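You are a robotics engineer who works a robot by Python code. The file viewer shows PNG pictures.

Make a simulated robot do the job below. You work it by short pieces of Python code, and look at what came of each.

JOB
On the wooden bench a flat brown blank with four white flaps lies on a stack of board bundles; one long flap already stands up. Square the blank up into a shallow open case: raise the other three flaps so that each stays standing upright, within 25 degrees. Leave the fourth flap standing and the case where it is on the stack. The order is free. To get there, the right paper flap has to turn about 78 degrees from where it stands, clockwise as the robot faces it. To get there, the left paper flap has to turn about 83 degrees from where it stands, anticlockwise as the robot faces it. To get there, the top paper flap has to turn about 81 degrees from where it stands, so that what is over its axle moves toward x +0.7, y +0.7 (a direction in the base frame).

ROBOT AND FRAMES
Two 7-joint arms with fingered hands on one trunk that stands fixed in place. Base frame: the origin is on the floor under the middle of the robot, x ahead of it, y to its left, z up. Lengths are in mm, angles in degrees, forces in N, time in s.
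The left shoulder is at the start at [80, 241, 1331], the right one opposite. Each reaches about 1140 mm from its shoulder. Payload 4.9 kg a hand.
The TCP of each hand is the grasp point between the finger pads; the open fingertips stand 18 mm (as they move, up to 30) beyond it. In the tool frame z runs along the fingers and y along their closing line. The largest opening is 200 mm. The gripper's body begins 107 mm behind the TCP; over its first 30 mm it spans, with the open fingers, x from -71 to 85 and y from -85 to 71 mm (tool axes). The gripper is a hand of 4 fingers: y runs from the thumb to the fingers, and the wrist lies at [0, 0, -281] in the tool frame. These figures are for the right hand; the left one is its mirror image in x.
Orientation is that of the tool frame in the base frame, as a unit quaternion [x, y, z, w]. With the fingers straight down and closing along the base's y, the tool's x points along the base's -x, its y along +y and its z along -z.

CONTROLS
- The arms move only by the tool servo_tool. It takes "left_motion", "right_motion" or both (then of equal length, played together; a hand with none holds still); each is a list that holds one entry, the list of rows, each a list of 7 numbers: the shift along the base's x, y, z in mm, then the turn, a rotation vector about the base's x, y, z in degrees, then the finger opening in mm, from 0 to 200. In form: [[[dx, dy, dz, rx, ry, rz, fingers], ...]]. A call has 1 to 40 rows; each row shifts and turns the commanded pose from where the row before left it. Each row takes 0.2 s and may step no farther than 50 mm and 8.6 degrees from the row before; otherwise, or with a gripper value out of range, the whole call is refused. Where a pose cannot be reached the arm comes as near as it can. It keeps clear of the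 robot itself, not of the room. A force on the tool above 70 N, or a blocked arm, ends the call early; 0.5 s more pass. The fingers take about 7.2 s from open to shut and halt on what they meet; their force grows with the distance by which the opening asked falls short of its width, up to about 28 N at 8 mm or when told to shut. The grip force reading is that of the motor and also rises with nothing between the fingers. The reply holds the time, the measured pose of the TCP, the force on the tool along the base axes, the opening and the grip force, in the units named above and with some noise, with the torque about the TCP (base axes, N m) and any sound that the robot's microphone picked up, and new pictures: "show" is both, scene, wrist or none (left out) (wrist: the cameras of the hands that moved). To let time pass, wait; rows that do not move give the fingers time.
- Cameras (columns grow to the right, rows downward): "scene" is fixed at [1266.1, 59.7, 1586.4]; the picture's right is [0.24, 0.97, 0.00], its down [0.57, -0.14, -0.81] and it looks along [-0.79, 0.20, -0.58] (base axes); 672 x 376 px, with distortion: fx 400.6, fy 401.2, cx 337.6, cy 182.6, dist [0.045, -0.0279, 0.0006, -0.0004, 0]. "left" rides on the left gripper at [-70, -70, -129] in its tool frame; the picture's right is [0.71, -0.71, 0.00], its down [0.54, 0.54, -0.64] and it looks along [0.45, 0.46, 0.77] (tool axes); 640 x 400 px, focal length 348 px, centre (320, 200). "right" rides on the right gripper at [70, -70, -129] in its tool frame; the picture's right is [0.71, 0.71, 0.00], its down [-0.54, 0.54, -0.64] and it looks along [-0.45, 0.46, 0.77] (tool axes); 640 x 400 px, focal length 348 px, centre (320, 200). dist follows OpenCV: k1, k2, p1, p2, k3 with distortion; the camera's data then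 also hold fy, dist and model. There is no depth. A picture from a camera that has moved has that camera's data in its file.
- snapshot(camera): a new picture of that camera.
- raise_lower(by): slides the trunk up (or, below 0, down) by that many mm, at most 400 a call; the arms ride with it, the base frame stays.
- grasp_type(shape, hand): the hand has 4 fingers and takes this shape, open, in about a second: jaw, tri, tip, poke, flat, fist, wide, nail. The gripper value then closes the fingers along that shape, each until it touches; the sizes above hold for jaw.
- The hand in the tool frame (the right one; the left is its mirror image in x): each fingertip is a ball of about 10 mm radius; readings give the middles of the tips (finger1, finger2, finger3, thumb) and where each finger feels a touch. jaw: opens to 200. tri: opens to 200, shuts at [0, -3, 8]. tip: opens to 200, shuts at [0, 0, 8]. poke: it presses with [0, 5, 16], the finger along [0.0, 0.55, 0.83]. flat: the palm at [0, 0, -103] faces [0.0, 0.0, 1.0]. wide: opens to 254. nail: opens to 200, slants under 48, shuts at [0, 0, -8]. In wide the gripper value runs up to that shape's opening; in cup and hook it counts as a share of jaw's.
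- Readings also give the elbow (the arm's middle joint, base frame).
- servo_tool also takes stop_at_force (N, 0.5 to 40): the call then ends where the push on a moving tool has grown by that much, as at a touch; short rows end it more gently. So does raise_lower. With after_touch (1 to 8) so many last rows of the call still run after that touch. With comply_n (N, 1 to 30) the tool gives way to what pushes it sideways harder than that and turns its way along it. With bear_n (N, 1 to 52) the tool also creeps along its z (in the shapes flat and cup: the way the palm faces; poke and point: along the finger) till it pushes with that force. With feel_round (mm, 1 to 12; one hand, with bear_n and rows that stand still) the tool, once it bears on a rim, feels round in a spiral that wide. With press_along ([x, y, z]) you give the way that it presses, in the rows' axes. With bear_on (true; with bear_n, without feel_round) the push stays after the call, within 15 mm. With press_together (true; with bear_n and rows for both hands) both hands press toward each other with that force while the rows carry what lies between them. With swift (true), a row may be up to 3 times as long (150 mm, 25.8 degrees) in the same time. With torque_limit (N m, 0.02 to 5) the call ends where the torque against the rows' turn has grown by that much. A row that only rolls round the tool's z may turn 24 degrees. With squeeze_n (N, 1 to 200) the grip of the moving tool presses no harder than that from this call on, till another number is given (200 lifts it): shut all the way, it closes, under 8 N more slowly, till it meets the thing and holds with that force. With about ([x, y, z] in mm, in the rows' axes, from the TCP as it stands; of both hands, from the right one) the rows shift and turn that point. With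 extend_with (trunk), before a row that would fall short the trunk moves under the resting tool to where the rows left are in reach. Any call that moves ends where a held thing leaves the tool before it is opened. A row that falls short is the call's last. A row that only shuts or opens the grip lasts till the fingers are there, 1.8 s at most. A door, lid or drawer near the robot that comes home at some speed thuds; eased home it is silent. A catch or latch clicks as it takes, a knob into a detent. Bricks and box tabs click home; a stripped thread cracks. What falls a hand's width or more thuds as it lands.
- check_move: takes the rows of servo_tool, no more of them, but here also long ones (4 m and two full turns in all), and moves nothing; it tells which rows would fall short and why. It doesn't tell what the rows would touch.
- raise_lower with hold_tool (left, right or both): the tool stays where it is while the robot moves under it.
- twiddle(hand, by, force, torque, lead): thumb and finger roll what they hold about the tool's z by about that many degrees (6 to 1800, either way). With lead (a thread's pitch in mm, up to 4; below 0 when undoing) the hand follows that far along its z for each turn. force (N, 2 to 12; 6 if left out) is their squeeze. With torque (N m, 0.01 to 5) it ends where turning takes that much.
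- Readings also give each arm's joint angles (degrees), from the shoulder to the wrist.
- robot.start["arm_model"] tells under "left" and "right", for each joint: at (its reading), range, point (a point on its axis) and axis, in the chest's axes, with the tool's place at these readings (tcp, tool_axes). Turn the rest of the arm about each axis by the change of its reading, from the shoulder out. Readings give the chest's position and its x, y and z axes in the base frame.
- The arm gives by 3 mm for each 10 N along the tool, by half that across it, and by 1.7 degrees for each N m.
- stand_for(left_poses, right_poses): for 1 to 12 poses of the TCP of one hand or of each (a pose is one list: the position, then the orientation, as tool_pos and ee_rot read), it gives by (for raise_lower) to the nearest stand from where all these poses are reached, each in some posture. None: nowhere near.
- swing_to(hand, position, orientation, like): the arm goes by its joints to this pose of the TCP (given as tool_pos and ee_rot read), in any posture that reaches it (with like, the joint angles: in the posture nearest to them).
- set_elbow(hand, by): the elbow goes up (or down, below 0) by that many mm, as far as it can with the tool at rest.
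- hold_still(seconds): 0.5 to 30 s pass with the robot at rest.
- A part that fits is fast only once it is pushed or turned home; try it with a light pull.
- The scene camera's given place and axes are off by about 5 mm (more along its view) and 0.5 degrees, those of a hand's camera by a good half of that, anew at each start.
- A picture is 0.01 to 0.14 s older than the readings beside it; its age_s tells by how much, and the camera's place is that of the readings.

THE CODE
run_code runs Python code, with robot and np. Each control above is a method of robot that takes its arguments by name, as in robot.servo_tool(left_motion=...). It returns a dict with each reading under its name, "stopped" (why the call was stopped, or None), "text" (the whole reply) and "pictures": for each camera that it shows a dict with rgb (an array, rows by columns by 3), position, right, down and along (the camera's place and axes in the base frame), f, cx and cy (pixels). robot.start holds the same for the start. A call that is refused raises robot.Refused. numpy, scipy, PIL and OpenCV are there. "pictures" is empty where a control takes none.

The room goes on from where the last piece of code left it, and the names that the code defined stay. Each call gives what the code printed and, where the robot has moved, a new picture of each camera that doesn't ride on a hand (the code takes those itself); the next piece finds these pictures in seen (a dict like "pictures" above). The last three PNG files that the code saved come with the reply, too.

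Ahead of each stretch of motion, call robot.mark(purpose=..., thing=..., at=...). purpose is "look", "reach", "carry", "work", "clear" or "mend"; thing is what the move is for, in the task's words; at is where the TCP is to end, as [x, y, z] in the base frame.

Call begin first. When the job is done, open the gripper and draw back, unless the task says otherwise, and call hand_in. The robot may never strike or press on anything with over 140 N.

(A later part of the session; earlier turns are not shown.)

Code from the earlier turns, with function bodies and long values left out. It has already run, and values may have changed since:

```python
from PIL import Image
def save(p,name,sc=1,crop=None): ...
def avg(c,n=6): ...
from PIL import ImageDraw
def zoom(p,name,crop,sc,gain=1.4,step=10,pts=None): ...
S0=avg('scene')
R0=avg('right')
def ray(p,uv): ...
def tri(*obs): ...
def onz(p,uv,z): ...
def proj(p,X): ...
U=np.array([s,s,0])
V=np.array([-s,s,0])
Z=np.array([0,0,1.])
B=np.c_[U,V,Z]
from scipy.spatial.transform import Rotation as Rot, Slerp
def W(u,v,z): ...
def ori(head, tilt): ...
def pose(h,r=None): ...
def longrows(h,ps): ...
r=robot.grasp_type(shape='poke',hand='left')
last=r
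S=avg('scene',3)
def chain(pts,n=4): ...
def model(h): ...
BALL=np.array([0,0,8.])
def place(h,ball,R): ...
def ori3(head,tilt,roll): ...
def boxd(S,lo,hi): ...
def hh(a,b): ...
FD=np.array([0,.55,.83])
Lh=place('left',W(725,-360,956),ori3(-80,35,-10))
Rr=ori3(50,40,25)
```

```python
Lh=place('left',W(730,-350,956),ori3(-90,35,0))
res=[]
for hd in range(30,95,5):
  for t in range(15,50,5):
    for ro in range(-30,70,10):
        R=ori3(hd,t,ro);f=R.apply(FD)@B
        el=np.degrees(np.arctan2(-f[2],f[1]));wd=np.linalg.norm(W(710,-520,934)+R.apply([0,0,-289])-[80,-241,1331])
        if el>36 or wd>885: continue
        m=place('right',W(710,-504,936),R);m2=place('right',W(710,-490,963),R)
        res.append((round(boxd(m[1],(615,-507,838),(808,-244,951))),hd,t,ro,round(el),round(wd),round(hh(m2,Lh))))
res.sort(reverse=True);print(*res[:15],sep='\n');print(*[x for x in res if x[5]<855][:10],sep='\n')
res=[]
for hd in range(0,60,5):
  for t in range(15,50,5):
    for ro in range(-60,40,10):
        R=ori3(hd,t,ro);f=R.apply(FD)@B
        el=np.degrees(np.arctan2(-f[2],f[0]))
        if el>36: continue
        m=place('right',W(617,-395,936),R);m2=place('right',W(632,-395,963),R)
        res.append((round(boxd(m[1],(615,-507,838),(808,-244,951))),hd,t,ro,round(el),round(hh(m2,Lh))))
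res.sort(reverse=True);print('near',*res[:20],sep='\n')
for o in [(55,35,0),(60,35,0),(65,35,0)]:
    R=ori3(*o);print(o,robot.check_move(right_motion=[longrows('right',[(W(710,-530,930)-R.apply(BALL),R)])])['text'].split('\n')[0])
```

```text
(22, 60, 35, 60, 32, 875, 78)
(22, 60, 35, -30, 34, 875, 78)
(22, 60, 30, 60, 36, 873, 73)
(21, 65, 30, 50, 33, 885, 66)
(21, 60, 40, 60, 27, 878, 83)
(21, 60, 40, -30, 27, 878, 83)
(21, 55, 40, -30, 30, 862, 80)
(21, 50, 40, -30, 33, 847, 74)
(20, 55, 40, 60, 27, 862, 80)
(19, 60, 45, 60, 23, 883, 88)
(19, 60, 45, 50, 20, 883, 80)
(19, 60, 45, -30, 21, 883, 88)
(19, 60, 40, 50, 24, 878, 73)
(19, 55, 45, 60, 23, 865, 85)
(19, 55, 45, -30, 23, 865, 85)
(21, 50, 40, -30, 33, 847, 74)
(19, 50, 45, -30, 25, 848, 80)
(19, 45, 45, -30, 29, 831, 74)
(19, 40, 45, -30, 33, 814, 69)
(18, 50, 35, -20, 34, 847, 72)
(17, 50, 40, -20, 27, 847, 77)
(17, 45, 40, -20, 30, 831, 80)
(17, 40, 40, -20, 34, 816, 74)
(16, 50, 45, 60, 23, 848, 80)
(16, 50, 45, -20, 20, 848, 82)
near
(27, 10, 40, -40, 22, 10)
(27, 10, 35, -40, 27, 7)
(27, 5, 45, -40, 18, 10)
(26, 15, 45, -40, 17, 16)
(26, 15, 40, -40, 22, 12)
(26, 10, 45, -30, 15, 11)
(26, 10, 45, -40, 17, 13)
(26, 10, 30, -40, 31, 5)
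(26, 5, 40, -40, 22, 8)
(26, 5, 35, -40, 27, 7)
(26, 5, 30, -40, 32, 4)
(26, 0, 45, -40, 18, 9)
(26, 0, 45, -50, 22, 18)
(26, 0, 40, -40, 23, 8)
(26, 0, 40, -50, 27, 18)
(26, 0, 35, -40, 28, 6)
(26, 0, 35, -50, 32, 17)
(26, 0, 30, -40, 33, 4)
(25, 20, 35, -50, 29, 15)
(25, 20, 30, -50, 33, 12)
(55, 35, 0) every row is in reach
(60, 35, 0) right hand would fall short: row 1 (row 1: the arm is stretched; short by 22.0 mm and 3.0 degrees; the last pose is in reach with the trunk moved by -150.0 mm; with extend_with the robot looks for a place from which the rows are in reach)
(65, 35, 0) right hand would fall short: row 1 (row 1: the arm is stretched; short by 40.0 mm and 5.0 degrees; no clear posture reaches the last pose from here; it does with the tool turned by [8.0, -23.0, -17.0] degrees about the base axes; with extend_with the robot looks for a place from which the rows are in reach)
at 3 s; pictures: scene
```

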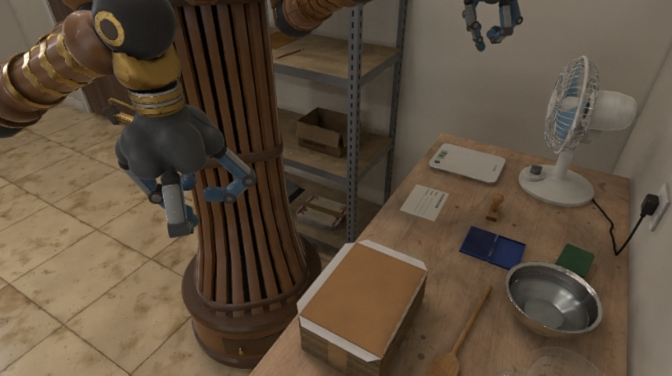

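```python
Rr=ori3(48,42,-20)
mr=place('right',W(712,-490,963),Rr)
cands=[]
for o in [(h_,40,ro) for h_ in (10,20,30,35,40,45) for ro in (-60,-50,-40,-30,10,20,30)]:
    R=ori3(*o);f=R.apply(FD)@B;el=np.degrees(np.arctan2(-f[2],f[0]))
    c=boxd(place('right',W(617,-395,936),R)[1],(615,-507,838),(808,-244,951))
    if el<34 and c>12: cands.append((o,round(el),round(c),place('right',W(632,-395,963),R)))
res=[]
for lo in [(h_,t,ro) for h_ in (-80,-90,-100) for t in (30,35,40) for ro in (-45,-30,-15,0,15,30,45)]:
    Lh=place('left',W(735,-355,956),ori3(*lo))
    c=min(boxd(Lh[1],(615,-507,838),(808,-244,951)),boxd(np.vstack(Lh),(803,-487,838),(810,-263,966)))
    for o,el,cc,m in cands: res.append((round(min(hh(m,Lh),hh(mr,Lh))),lo,round(c),o,el,cc))
res.sort(reverse=True)
print(*res[:10],sep='\n');print();print(*[x for x in res if x[1][0]==-90 and x[1][1]==35][:20],sep='\n')
```

```text
(61, (-100, 40, -15), 13, (35, 40, 30), 30, 21)
(61, (-100, 40, -15), 13, (35, 40, -60), 27, 21)
(59, (-100, 40, -15), 13, (40, 40, 30), 33, 21)
(59, (-100, 40, -15), 13, (40, 40, -60), 28, 17)
(58, (-100, 40, -15), 13, (20, 40, -50), 24, 24)
(57, (-100, 40, -15), 13, (30, 40, 30), 27, 21)
(57, (-100, 40, -15), 13, (30, 40, -60), 27, 21)
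(56, (-100, 40, -15), 13, (30, 40, -50), 24, 20)
(55, (-100, 35, -15), 17, (35, 40, 30), 30, 21)
(55, (-100, 35, -15), 17, (35, 40, -60), 27, 21)

(48, (-90, 35, -15), 17, (40, 40, 30), 33, 21)
(48, (-90, 35, -15), 17, (40, 40, -60), 28, 17)
(46, (-90, 35, -15), 17, (45, 40, 20), 30, 17)
(46, (-90, 35, -15), 17, (35, 40, 30), 30, 21)
(46, (-90, 35, -15), 17, (35, 40, -60), 27, 21)
(45, (-90, 35, -30), 8, (40, 40, 30), 33, 21)
(45, (-90, 35, -30), 8, (40, 40, -60), 28, 17)
(44, (-90, 35, -15), 17, (40, 40, 20), 27, 17)
(44, (-90, 35, -30), 8, (35, 40, 30), 30, 21)
(44, (-90, 35, -30), 8, (35, 40, -60), 27, 21)
(42, (-90, 35, -15), 17, (35, 40, -50), 24, 14)
(42, (-90, 35, -15), 17, (30, 40, 30), 27, 21)
(42, (-90, 35, -15), 17, (30, 40, -50), 24, 20)
(42, (-90, 35, -15), 17, (30, 40, -60), 27, 21)
(42, (-90, 35, -30), 8, (30, 40, 30), 27, 21)
(42, (-90, 35, -30), 8, (30, 40, -60), 27, 21)
(41, (-90, 35, -15), 17, (35, 40, 20), 25, 17)
(41, (-90, 35, -30), 8, (30, 40, -50), 24, 20)
(40, (-90, 35, -30), 8, (20, 40, -50), 24, 24)
(39, (-90, 35, -15), 17, (30, 40, 20), 23, 17)
at 3 s; pictures: none, as the robot has not moved
```

```python
from scipy.interpolate import PchipInterpolator, CubicSpline
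Rl=ori3(-90,35,-15);Rn=ori3(35,40,30)
def ball(h,r=None):
    r=r or last;p,R=pose(h,r);return (p+R.apply(r[h+'_fingertips'][3]))@B
def path(h,wps,Rend=None,n=None,step=30,ease=True,rot_span=(0,1)):
    # smooth path of the fingertip ball through waypoints (bench frame)
    p,R=pose(h);Rend=R if Rend is None else Rend
    pts=np.array([(p+R.apply(BALL))@B]+[np.array(w,float) for w in wps])
    d=np.r_[0,np.cumsum(np.linalg.norm(np.diff(pts,axis=0),axis=1))]
    f=PchipInterpolator(d/d[-1],pts)
    ang=np.degrees((Rend*R.inv()).magnitude())/(rot_span[1]-rot_span[0])
    k=1.4 if ease else 1.05
    n=n or int(max(np.ceil(k*d[-1]/step),np.ceil(k*ang/8.2),2))
    t=np.linspace(0,1,n+1)
    if ease: t=t-0.38*np.sin(2*np.pi*t)/(2*np.pi)
    sl=Slerp([0,1],Rot.concatenate([R,Rend]));rows=[]
    for x in t[1:]:
        Q=sl(np.clip((x-rot_span[0])/(rot_span[1]-rot_span[0]),0,1));q=B@f(min(x,1))-Q.apply(BALL)
        rows.append([*map(float,q-p),*map(float,(Q*R.inv()).as_rotvec(degrees=True)),200.]);p,R=q,Q
    return rows
STILL=[0,0,0,0,0,0,200.]
def rep():
    print('t',last['time'],'stopped',last['stopped'])
    for h in ('left','right'):
        print(h,'ball',ball(h),'F',np.array(last[h+'_wrist_force'])@B,'thumb',last[h+'_fingertips'][3],'q',last[h+'_joint angles'])
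    print([l for l in last['text'].split('\n') if not any(l.startswith(x) for x in ['time','chest','trunk']) and not any(k in l.split(':')[0] for k in ['tool_pos','ee_rot','wrist_force','moment','gripper','shape','fingertips','joint','elbow'])])
def go(left=None,right=None,**kw):
    global last
    if left: kw['left_motion']=[left]
    if right: kw['right_motion']=[right]
    last=robot.servo_tool(**kw);rep()
lr=path('left',[(728,-180,1120),(735,-355,980)],Rl,n=27)
rr=path('right',[(660,-555,1040),(705,-537,955)],Rr,n=27)
print(np.abs(np.linalg.norm(np.array(lr)[:,:3],axis=1)).max(),np.linalg.norm(np.array(lr)[:,3:6],axis=1).max())
c=robot.check_move(left_motion=[lr],right_motion=[rr]);print(c['text'])
if c['text'].startswith('every row'):
    robot.mark(purpose='reach',thing='blank (left hand) and right paper flap (right hand)',at=(W(705,-537,955)-Rr.apply(BALL)).tolist())
    go(lr,rr)
    S1=avg('scene');R1=avg('right');L1=avg('left')
    save(R1,'r.png',2);save(L1,'l.png',2);zoom(S1,'s.png',(240,176,460,376),5)
```

```text
33.63701720869892 7.736859754161037
every row is in reach
left fingertips at the last pose, as now bent (base frame): [[724.0, 269.0, 1014.0], [764.0, 263.0, 1034.0], [778.0, 304.0, 1023.0], [770.0, 267.0, 984.0]]
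right fingertips at the last pose, as now bent (base frame): [[847.0, 94.0, 998.0], [889.0, 111.0, 1011.0], [911.0, 80.0, 982.0], [877.0, 117.0, 956.0]]
t 9.9 stopped None
left ball [ 735.6 -355.7  982.8] F [-0.6 -0.1 -0.6] thumb [0.6, 0.7, 7.6] q [-33.6, 92.3, 105.9, 104.1, -56.9, -90.6, -134.6]
right ball [ 702.7 -537.1  955.1] F [ 0.4  0.3 -0.6] thumb [0.3, -0.1, 7.7] q [6.0, 67.8, -58.8, 42.7, 90.5, -74.4, -48.2]
[]
at 10 s; pictures: scene, r.png, l.png, s.png
```

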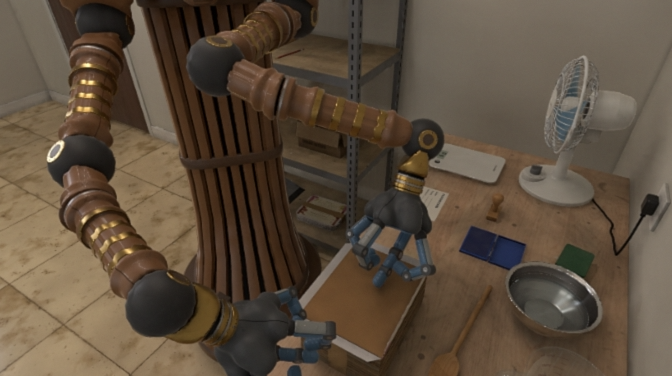

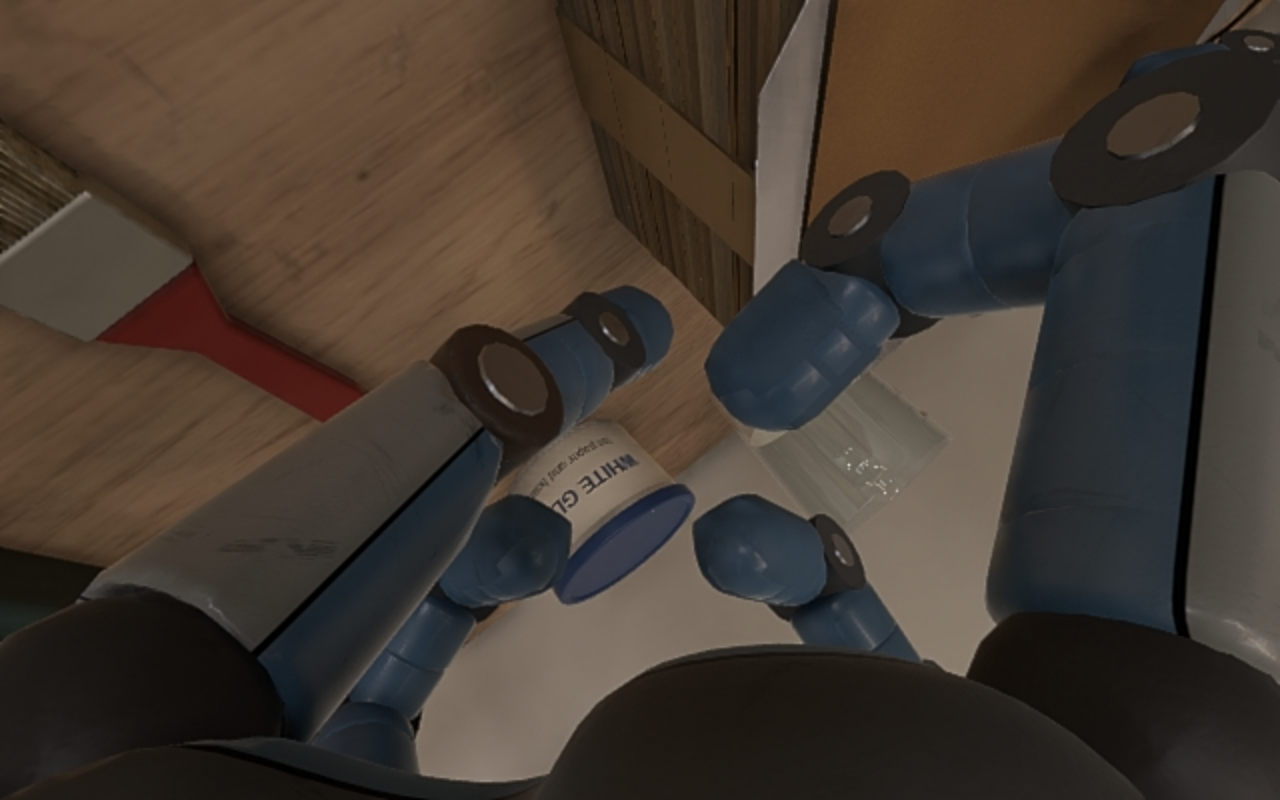

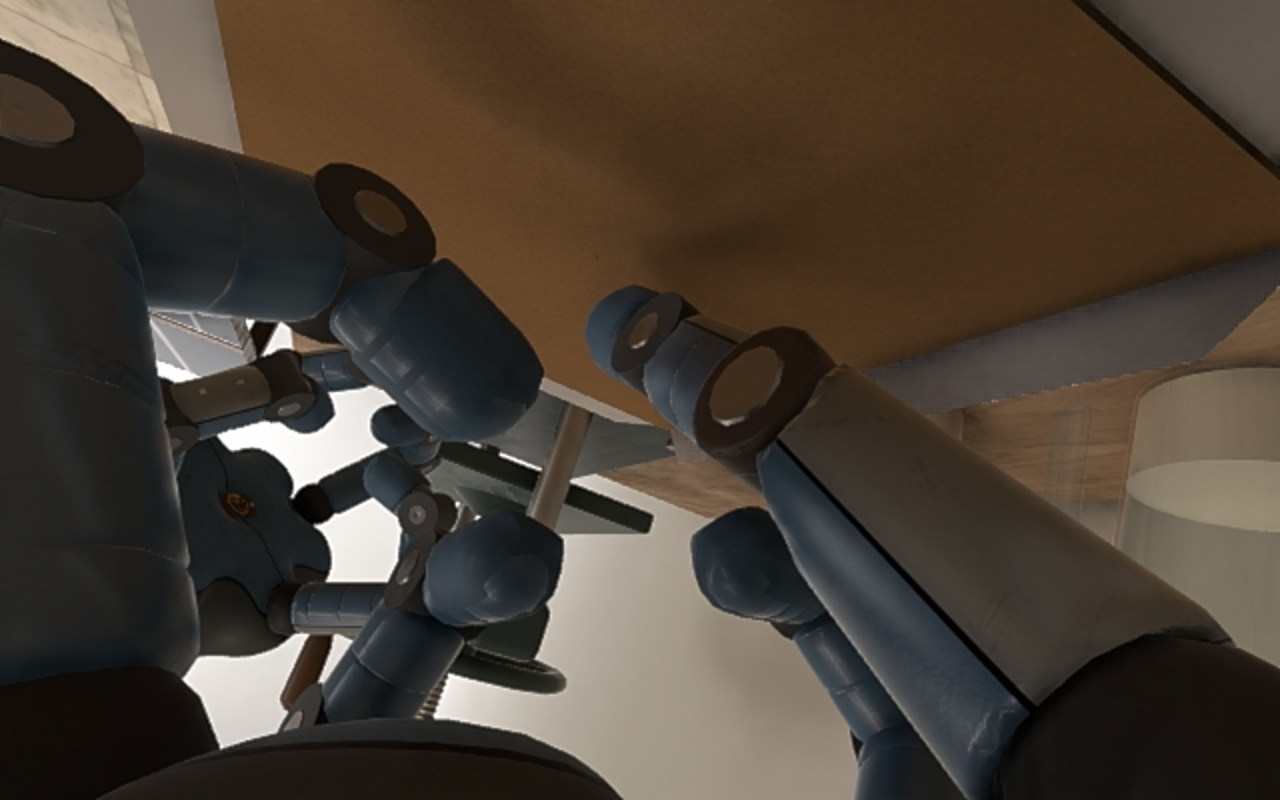

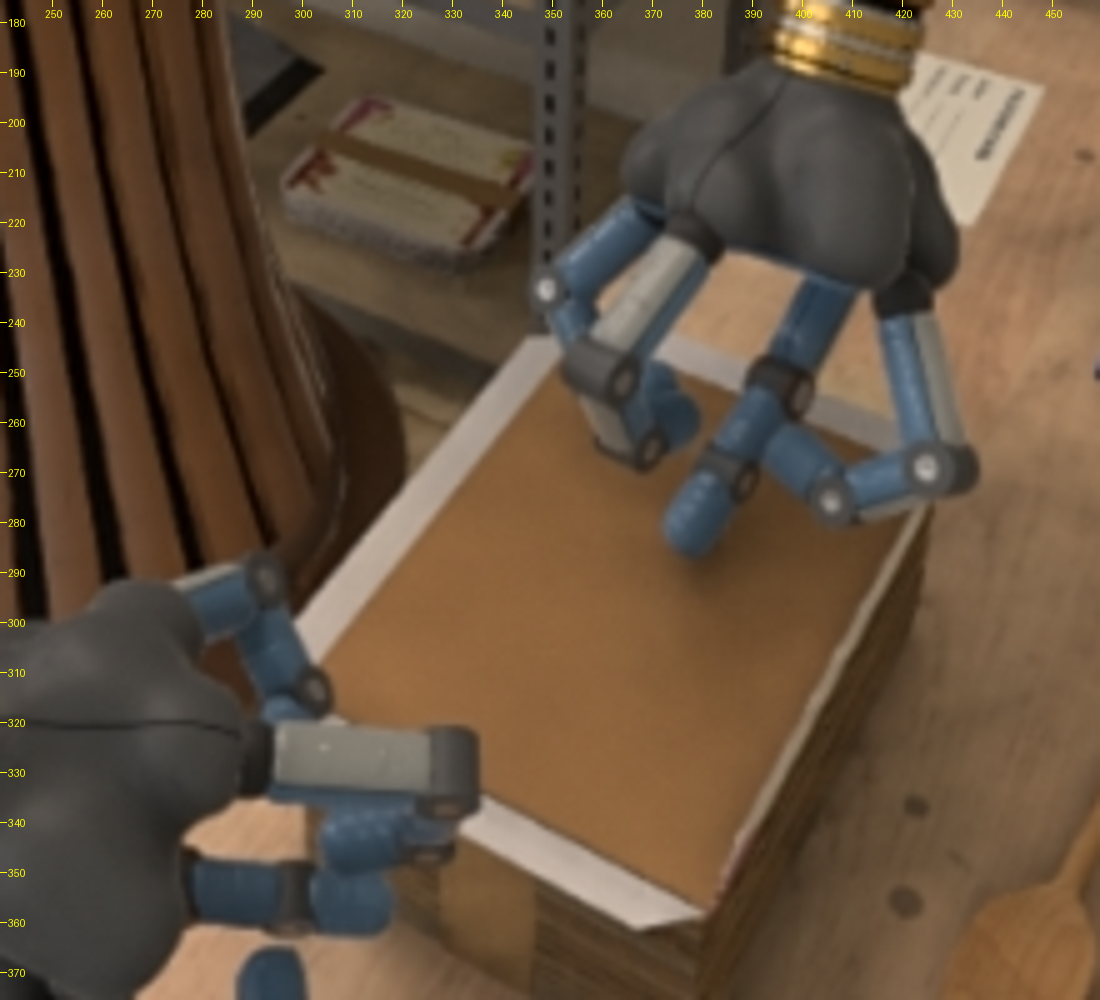

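```python
X,e=tri((S0,(300.5,325.5)),(R0,(367.5,149.5)),(R1,(379.5,47.3)));print('Rn',X@B,np.array(e))
X,e=tri((R0,(367.5,149.5)),(R1,(379.5,47.3)));print('Rn',X@B,np.array(e))
X,e=tri((S0,(369,292)),(R0,(455.5,194)),(L1,(298.3,127.8)));print('speck',X@B,np.array(e))
print('ball proj',proj(S1,B@ball('left')),proj(S1,B@ball('right')),proj(R1,B@ball('right'))*2,proj(L1,B@ball('left'))*2)
robot.mark(purpose='work',thing='hold the blank down on the stack',at=(W(735,-355,956)-Rl.apply(BALL)).tolist())
go(left=[[0,0,-5,0,0,0,200]]*3+[[0,0,-2,0,0,0,200]]*11,stop_at_force=3)
```

```text
Rn [ 651.7 -504.1  952.2] [4.8 1.5 5.3]
Rn [ 643.7 -505.9  961.9] [0.3 0.3]
speck [ 723.6 -376.5  951.9] [3.1 2.6 2. ]
ball proj [379.5 275.2] [314.3 349.7] [635.7 343.4] [639.4 351.7]
t 11.5 stopped stopped in row 6 (left hand): the force on the tool changed by as much as was asked; the commanded pose now lies on the row's line, as far along as the tool got
left ball [ 733.7 -355.   968.5] F [-0.1  0.   3. ] thumb [-0.7, 2.0, 6.8] q [-33.4, 90.9, 106.6, 103.6, -55.4, -90.4, -134.9]
right ball [ 702.4 -537.1  956.1] F [-0.8  1.   0.4] thumb [0.3, -0.1, 7.7] q [6.1, 67.8, -58.8, 42.8, 90.5, -74.5, -48.2]
['left_touch: [-, -, -, [-5.6, 0.8, 18.5]]', "stopped in row 6 (left hand): the force on the tool changed by as much as was asked; the commanded pose now lies on the row's line, as far along as the tool got"]
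at 12 s; pictures: scene
```

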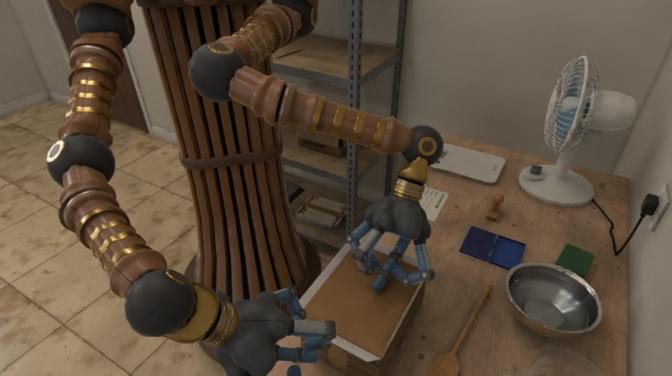

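```python
p,R=pose('left');print('touch',(p+R.apply([-5.6,.8,18.5]))@B)
X,e=tri((R0,(455.5,194)),(L1,(298.3,127.8)));print('speck',X@B,np.array(e))
z0=958.5
for n,a in [('NR',(382.5,136.7)),('FR',(370.5,234)),('N..',(531,136.7)),('F..',(507,233.8))]: print('R0',n,onz(R0,a,z0)@B)
for n,a in [('Rn',(367.5,149.5)),('Rf',(359.5,226)),('Nr',(399.5,124.3))]: print('R0',n,onz(R0,a,z0+3.5)@B)
for n,a in [('Rh',(834,2)),('Rh',(806,220))]: print('R1',n,onz(R1,np.array(a)/2-.25,z0)@B)
for n,a in [('Re',(759,95)),('Re',(754,290))]: print('R1',n,onz(R1,np.array(a)/2-.25,z0+3.5)@B)
for n,a in [('Nh',(218,2)),('Nh',(243,150)),('Lh',(1082,2)),('Lh',(1278,172)),('Fh',(1278,250)),('Fh',(870,368)),('Rh',(545,377)),('Rh',(660,420))]: print('L1',n,onz(L1,np.array(a)/2-.25,z0)@B)
for n,a in [('Ne',(120,2)),('Ne',(168,130))]: print('L1',n,onz(L1,np.array(a)/2-.25,z0+2.5)@B)
for n,a in [('NR',(298.3,314.3)),('FR',(381.5,358)),('NL',(355.5,241.8)),('FL',(427.3,270.3))]: print('S',n,onz(S0,np.array(a)+[1,-4],z0)@B)
# stack foot
X,e=tri((R0,(287,207)),(R0,(287,207.1)));
for z in (845,850,855,860):
    print(z,onz(R0,(370.7,100.5),z)@B,onz(R0,(527,100),z)@B,onz(R1,(614/2,215/2),z)@B,onz(R1,(555/2,2/2),z)@B)
zoom(R1,'r.png',(260,0,460,200),5,gain=1.6)
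```

```text
touch [ 729.3 -359.7  957.6]
speck [ 721.6 -375.   954.3] [0.4 0.4]
R0 NR [ 627.9 -488.8  958.5]
R0 FR [ 796.5 -487.6  958.5]
R0 N.. [ 627.7 -307.6  958.5]
R0 F.. [ 795.8 -278.8  958.5]
R0 Rn [ 644.  -506.1  962. ]
R0 Rf [ 776.1 -506.2  962. ]
R0 Nr [ 609.4 -471.4  962. ]
R1 Rh [ 639.2 -486.7  958.5]
R1 Rh [ 697.2 -486.7  958.5]
R1 Re [ 643.3 -506.   962. ]
R1 Re [ 703.7 -506.   962. ]
L1 Nh [ 630.1 -346.3  958.5]
L1 Nh [ 629.1 -404.1  958.5]
L1 Lh [ 741.9 -253.5  958.5]
L1 Lh [ 784.4 -253.6  958.5]
L1 Fh [ 802.3 -261.8  958.5]
L1 Fh [ 800.6 -353.5  958.5]
L1 Rh [ 741.3 -480.7  958.5]
L1 Rh [ 792.4 -471.5  958.5]
L1 Ne [ 611.4 -359.2  961. ]
L1 Ne [ 611.3 -407.6  961. ]
S NR [ 636.6 -487.6  958.5]
S FR [ 806.4 -486.6  958.5]
S NL [ 635.5 -264.3  958.5]
S FL [ 803.7 -262.   958.5]
845 [ 631.9 -490.2  845. ] [ 630.9 -259.5  845. ] [ 805.2 -484.1  845. ] [ 700.2 -484.7  845. ]
850 [ 629.6 -490.9  850. ] [ 628.7 -262.6  850. ] [ 798.5 -486.4  850. ] [ 696.3 -486.9  850. ]
855 [ 627.4 -491.7  855. ] [ 626.4 -265.8  855. ] [ 791.7 -488.7  855. ] [ 692.4 -489.1  855. ]
860 [ 625.2 -492.5  860. ] [ 624.2 -268.9  860. ] [ 785.  -490.9  860. ] [ 688.5 -491.4  860. ]
at 12 s; pictures: r.png
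```

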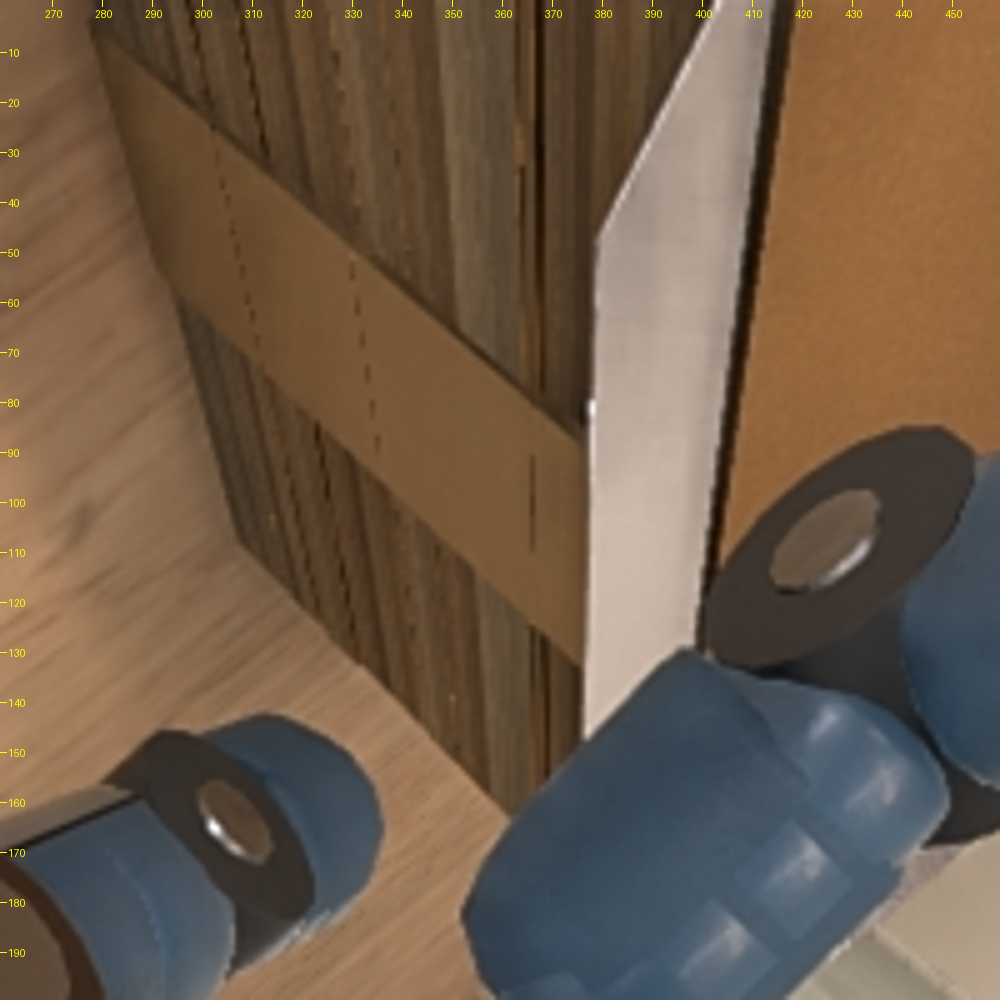

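```python
z0=957.6;vR=-487.5;uN=628.5;uF=799;vL=-254.5
go(left=[STILL]*4,bear_n=8,press_along=[0,0,-1],bear_on=True)
def ah(th,s_=13,r_=12.5):
    t=np.radians(th);return s_*np.cos(t)+r_*np.sin(t),s_*np.sin(t)-r_*np.cos(t)
def RF(a,h): return (708,vR-a,z0+h)
def mk(purpose,thing,b,R): robot.mark(purpose=purpose,thing=thing,at=(W(*b)-R.apply(BALL)).tolist())
mk('reach','right paper flap',RF(19,-12),Rr)
go(right=path('right',[RF(36,-11),RF(19,-12)],Rr,n=6))
zoom(avg('right',2),'r0.png',(220,40,480,260),4,gain=1.5)
mk('work','right paper flap',RF(*ah(112)),Rr)
go(right=path('right',[RF(*ah(t)) for t in (45,70,90,112)],Rr,n=12)+[STILL]*2,stop_at_force=12)
S2=avg('scene');R2=avg('right');L2=avg('left')
save(R2,'r.png',2);zoom(S2,'s.png',(240,176,460,376),5)
```

```text
t 12.8 stopped None
left ball [ 733.7 -354.9  968. ] F [0.4 1.1 8. ] thumb [-0.7, 2.0, 6.8] q [-33.4, 90.8, 106.6, 103.6, -55.2, -90.4, -134.9]
right ball [ 702.3 -536.9  956. ] F [-0.9  0.1 -0.2] thumb [0.3, -0.1, 7.7] q [6.0, 67.8, -58.8, 42.7, 90.5, -74.5, -48.3]
['left_mean force: [0.4, 1.1, 5.81]', 'left_still pressing with: 8', 'left_touch: [-, -, -, [-6.0, 1.3, 18.6]]', 'right_mean force: [-0.07, -0.14, -0.09]']
t 14.5 stopped None
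left ball [ 733.4 -355.2  968.8] F [ 0.9 -0.1  9.1] thumb [-0.7, 2.0, 6.8] q [-33.4, 90.8, 106.6, 103.6, -55.2, -90.5, -134.9]
right ball [ 707.8 -506.   945.7] F [-0.   0.1 -0.4] thumb [0.3, -0.1, 7.7] q [5.8, 65.8, -59.2, 46.6, 88.9, -73.1, -44.7]
['left_still pressing with: 8', 'left_touch: [-, -, -, [-6.2, -0.2, 19.5]]']
t 17.7 stopped None
left ball [ 735.2 -355.   967.5] F [-0.9 -1.9  7.6] thumb [0.3, 0.4, 8.6] q [-33.5, 90.9, 106.5, 103.7, -55.2, -90.6, -134.9]
right ball [ 708.4 -494.7  975.7] F [0.  0.8 0.3] thumb [0.3, -0.1, 7.7] q [7.1, 66.1, -58.9, 51.9, 87.8, -74.1, -40.5]
['left_mean force: [0.97, -0.87, 8.07]', 'left_still pressing with: 8', 'left_touch: [-, -, -, [-6.4, -1.2, 19.0]]', 'right_mean force: [-0.15, 0.07, 0.18]']
at 18 s; pictures: scene, r0.png, r.png, s.png
```

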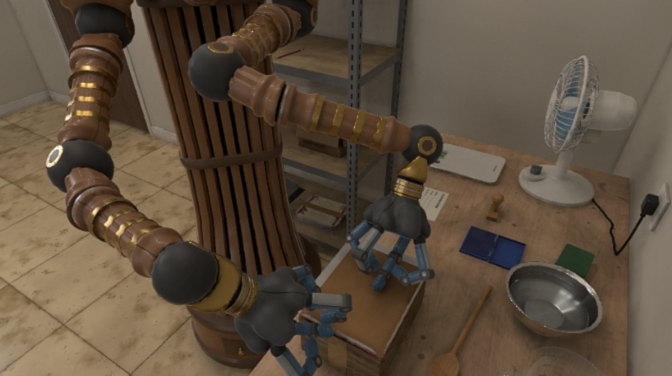

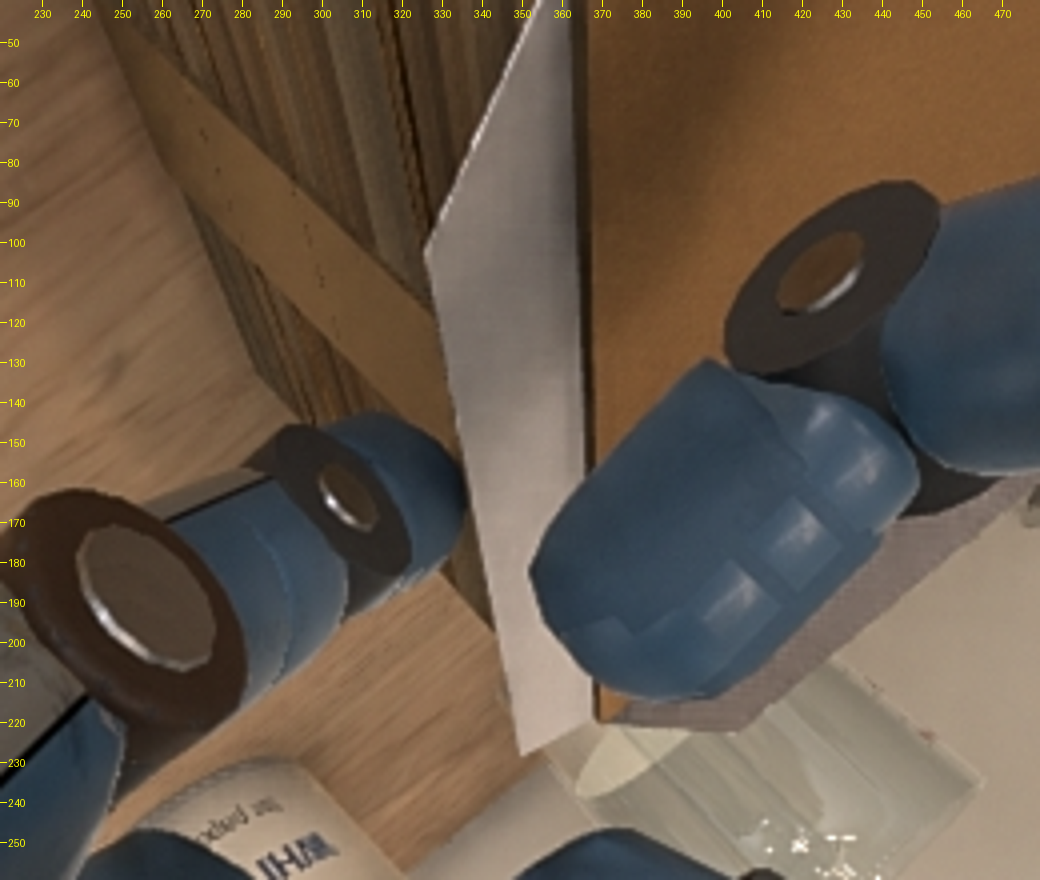

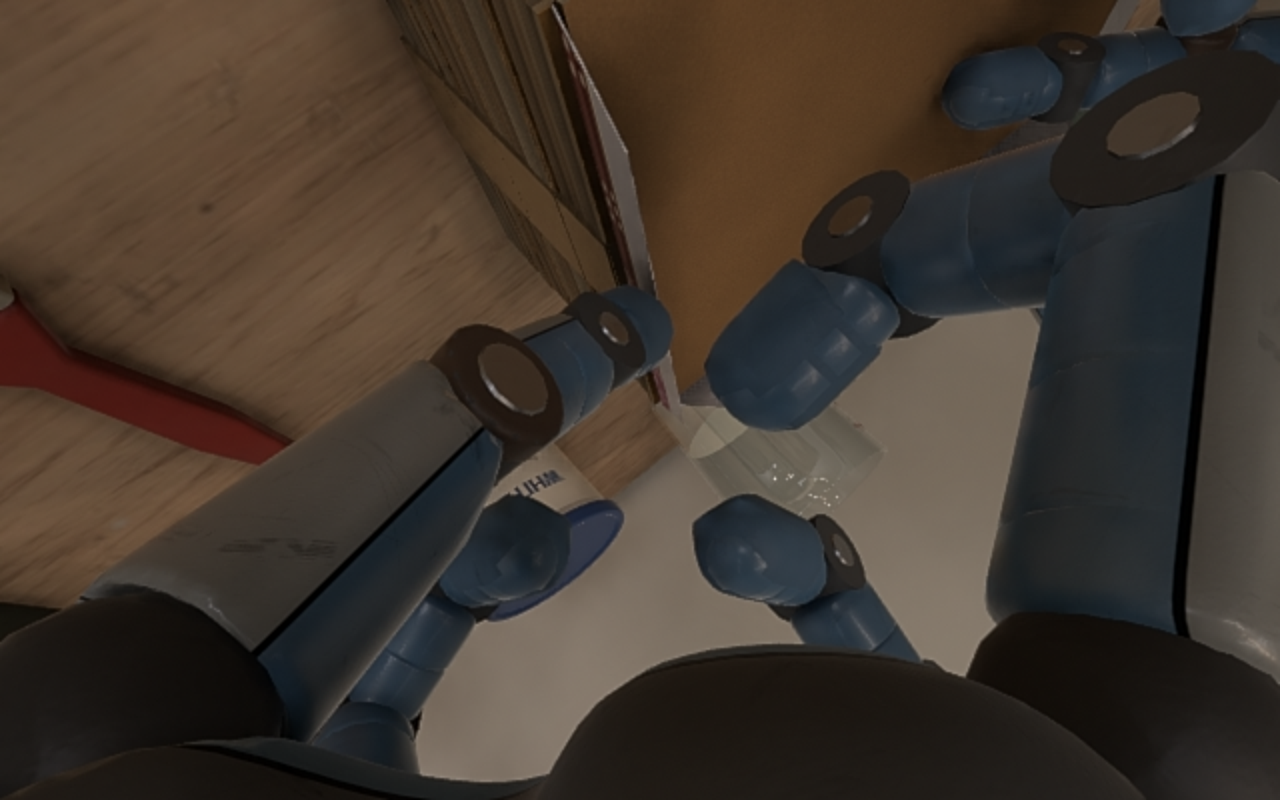

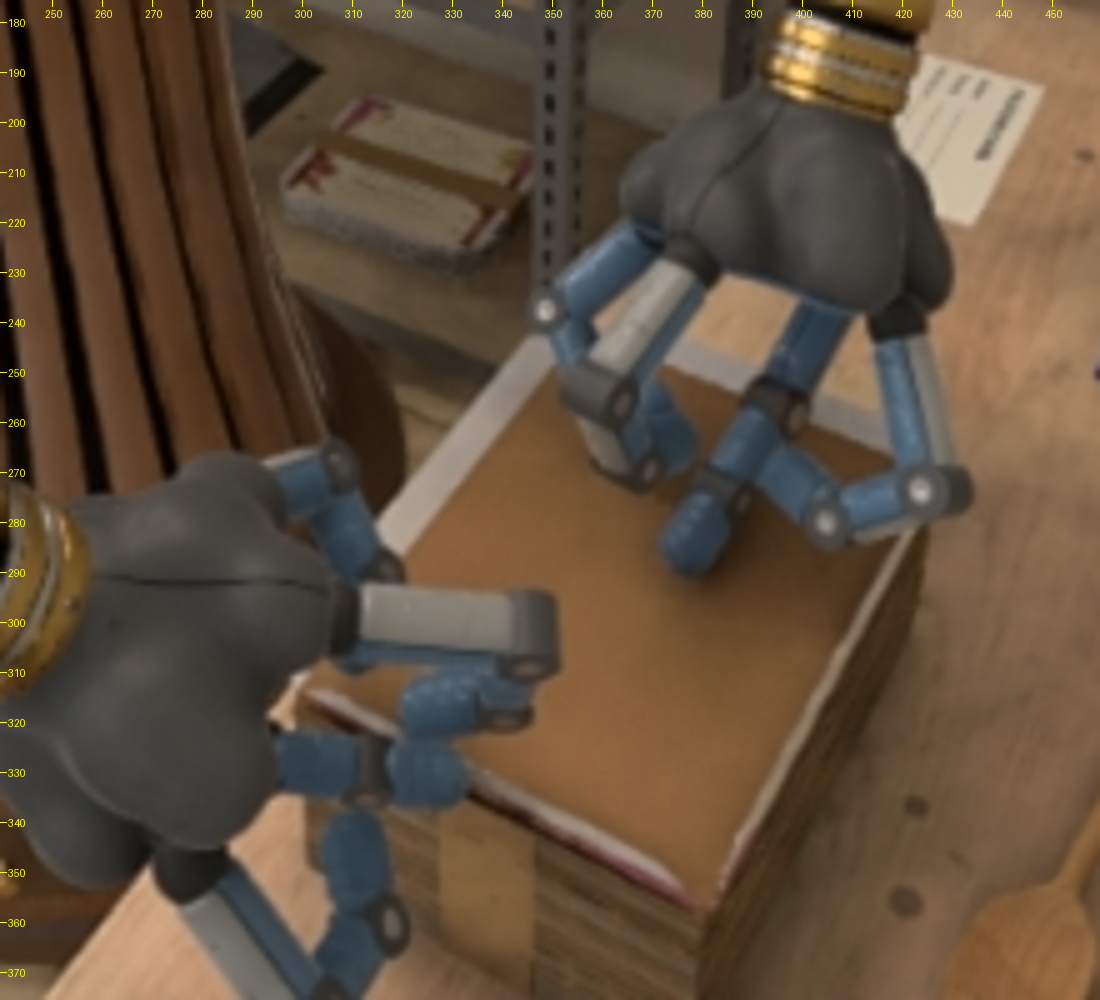

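```python
def flap_pts(which,th,Lf=19):
    t=np.radians(th);a=Lf*np.cos(t);h=Lf*np.sin(t);c=17.5
    if which=='R': q=[(uN,vR,z0),(uN+c,vR-a,z0+h),(uF-c,vR-a,z0+h),(uF,vR,z0)]
    if which=='L': q=[(uN,vL,z0),(uN+c,vL+a,z0+h),(uF-c,vL+a,z0+h),(uF,vL,z0)]
    if which=='N': q=[(uN,vR,z0),(uN-a,vR+c,z0+h),(uN-a,vL-c,z0+h),(uN,vL,z0)]
    if which=='F': q=[(uF,vR,z0),(uF+a,vR+c,z0+h),(uF+a,vL-c,z0+h),(uF,vL,z0)]
    return [W(*x) for x in q]
def over(p,name,crop,sc,which,gain=1.7,angs=(65,90,115),off=(0,0)):
    zoom(p,name,crop,sc,gain,step=20);im=Image.open(name);d=ImageDraw.Draw(im)
    for w in which:
      for th,col in zip(angs,['cyan','lime','red']):
        q=[(proj(p,X)+off-crop[:2]+.5)*sc for X in flap_pts(w,th)]
        for k in q: d.ellipse([k[0]-2,k[1]-2,k[0]+2,k[1]+2],outline=col)
        d.line([*q[1],*q[2]],fill=col)
    im.save(name)
over(R2,'r.png',(230,0,430,220),5,'RF')
o,d=ray(R2,(313.3,74.8));o=o@B;d=d@B
print(o,o+d*(644-o[0])/d[0])
save(L2,'l.png',2)
```

```text
[ 558.6 -524.8 1048.4] [ 644.  -486.7  977.1]
at 18 s; pictures: r.png, l.png
```

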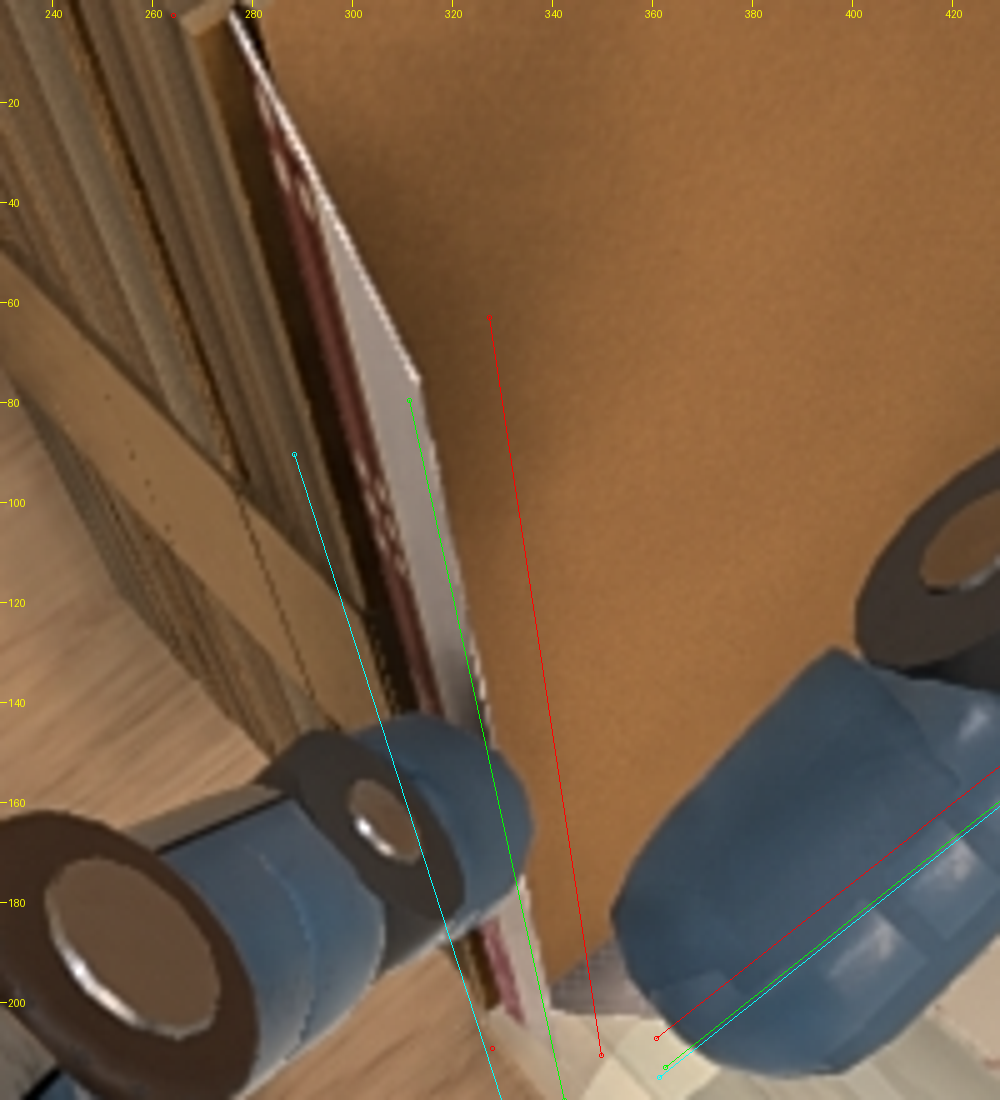

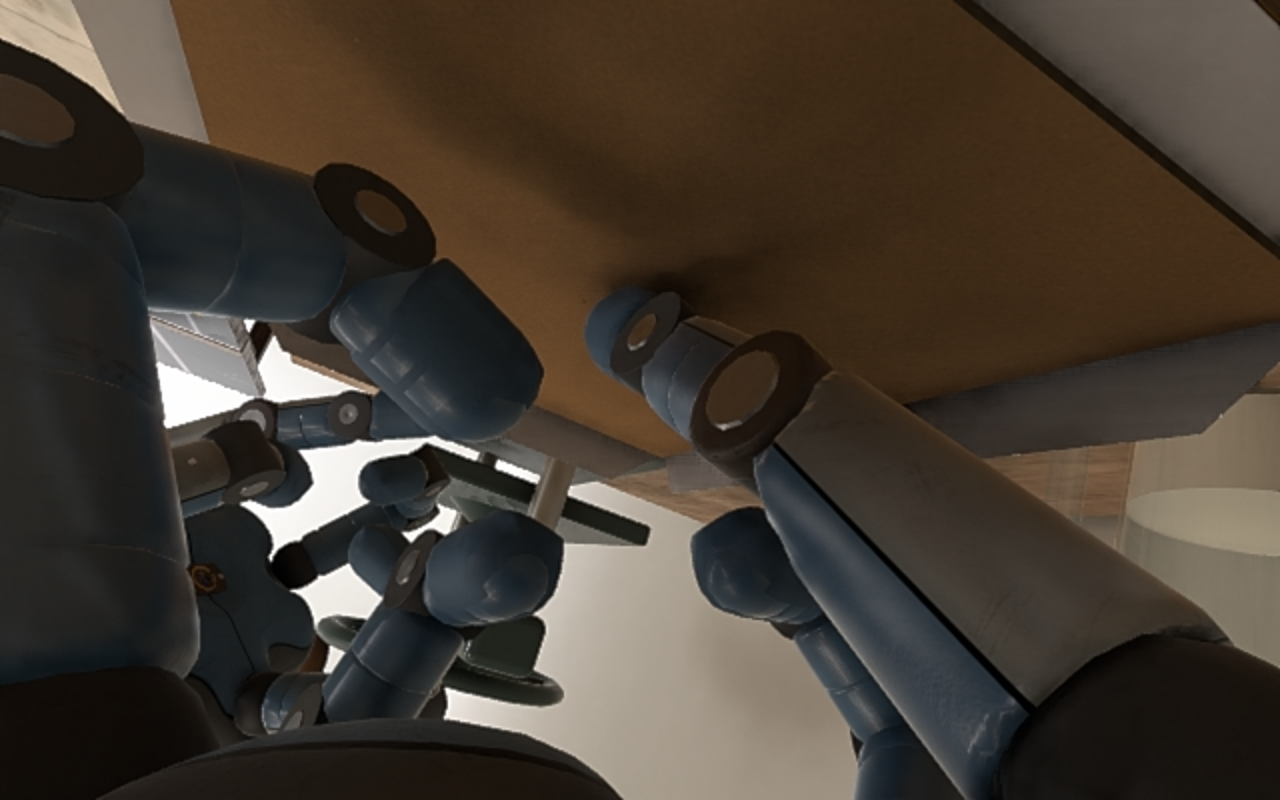

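```python
mk('work','right paper flap',RF(1,17),Rr)
go(right=path('right',[RF(1,17)],Rr,n=3)+[STILL]*2,stop_at_force=12)
R3=avg('right');over(R3,'r.png',(230,0,430,220),5,'R')
```

```text
t 18.8 stopped None
left ball [ 735.3 -354.9  967.5] F [0.3 0.3 8. ] thumb [0.3, 0.4, 8.6] q [-33.5, 90.9, 106.5, 103.7, -55.3, -90.6, -134.9]
right ball [ 706.1 -488.4  975.1] F [-0.6  0.   0.6] thumb [0.3, -0.1, 7.7] q [7.2, 65.7, -59.0, 53.1, 87.3, -73.9, -39.5]
['left_mean force: [-0.15, -0.62, 7.95]', 'left_still pressing with: 8', 'left_touch: [-, -, -, [-6.2, -1.1, 18.6]]', 'right_mean force: [-0.05, -0.01, 0.02]']
at 19 s; pictures: scene, r.png
```

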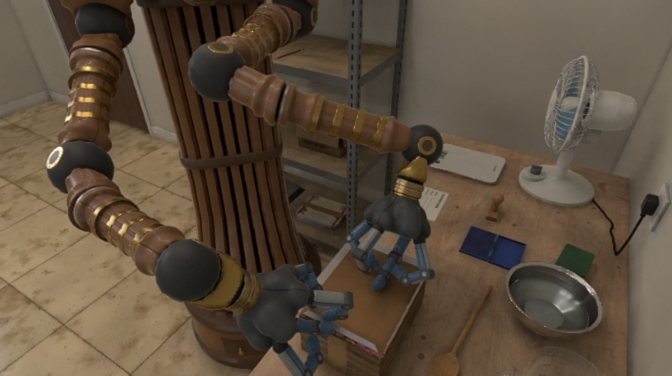

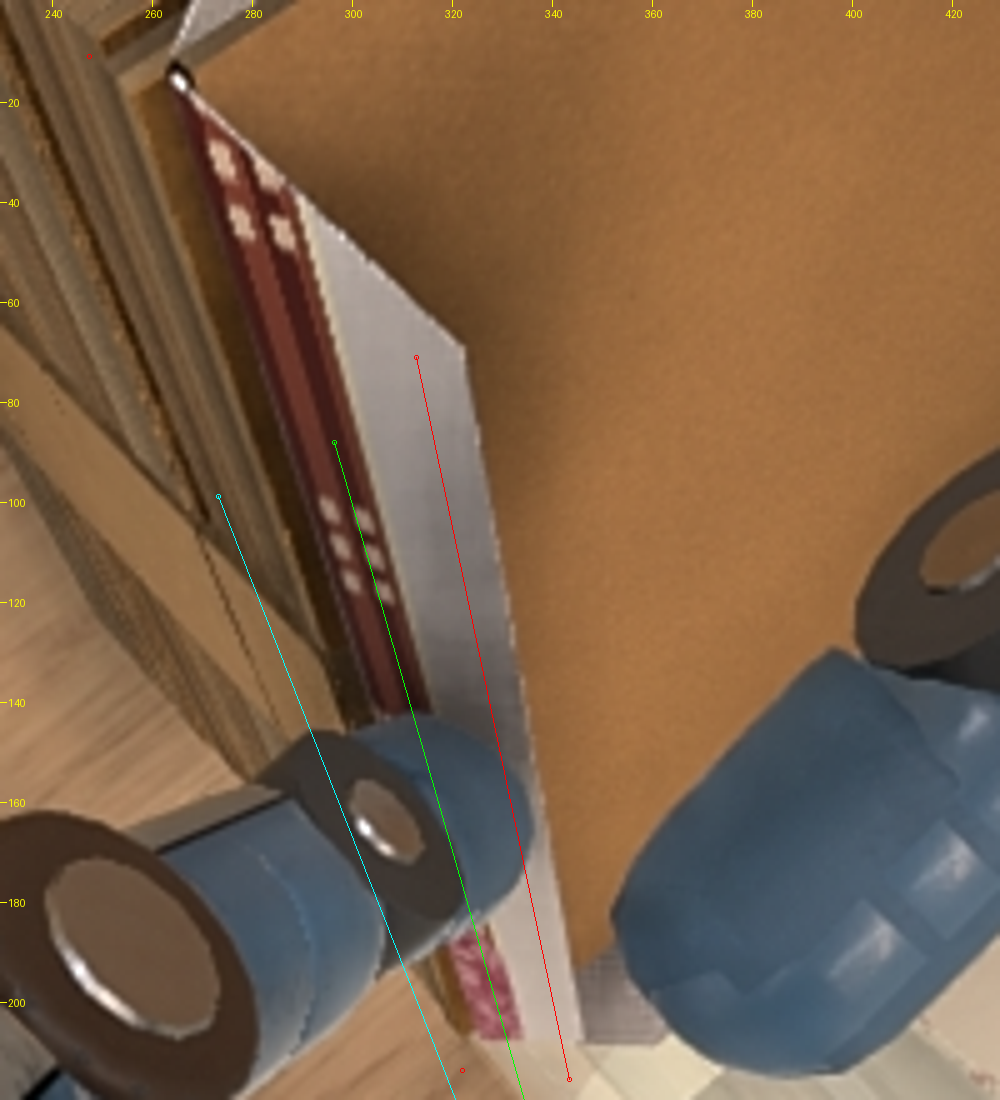

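```python
def angle(p,hinge_px,tip_px,out,zh=958.5,Lf=19):
    H=onz(p,hinge_px,zh);o,d=ray(p,tip_px);ax=np.cross(Z,out)
    o2=np.array([(o-H)@out,(o-H)[2]]);d2=np.array([d@out,d[2]])
    rs=np.roots([d2@d2,2*o2@d2,o2@o2-Lf**2]).real
    return (H@B).round(1),[(round(float(np.degrees(np.arctan2(*(o2+t*d2)[::-1])))),round(float((o+t*d-H)@ax),1)) for t in rs]
print(angle(R2,(276,2),(313.3,74.8),-V));print(angle(R3,(265,16),(322.3,69),-V))
mk('clear','right paper flap',(692,-512,978),Rr)
go(right=path('right',[(703,-500,976),(692,-512,978)],Rr,n=4)+[STILL]*2)
R4=avg('right');over(R4,'r.png',(250,0,450,220),5,'R');S4=avg('scene');zoom(S4,'s.png',(285,226,445,376),7)
```

```text
(array([ 629.8, -484.2,  958.5]), [(-138, 51.7), (82, 14.0)])
(array([ 632.4, -483.1,  958.5]), [(-170, 38.9), (109, 13.5)])
t 20.5 stopped None
left ball [ 736.  -354.7  967.9] F [-0.1 -0.1  6.4] thumb [1.1, -1.4, 7.7] q [-33.5, 90.8, 106.5, 103.6, -55.2, -90.6, -134.8]
right ball [ 690.6 -512.1  977.6] F [ 0.4  0.1 -0.2] thumb [0.3, -0.1, 7.7] q [9.4, 66.4, -60.1, 53.3, 88.8, -75.0, -40.6]
['left_mean force: [0.55, -0.61, 6.51]', 'left_still pressing with: 8', 'left_touch: [-, -, -, [-6.0, -1.1, 19.3]]', 'right_mean force: [-0.11, -0.15, 0.11]']
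at 20 s; pictures: scene, r.png, s.png
```

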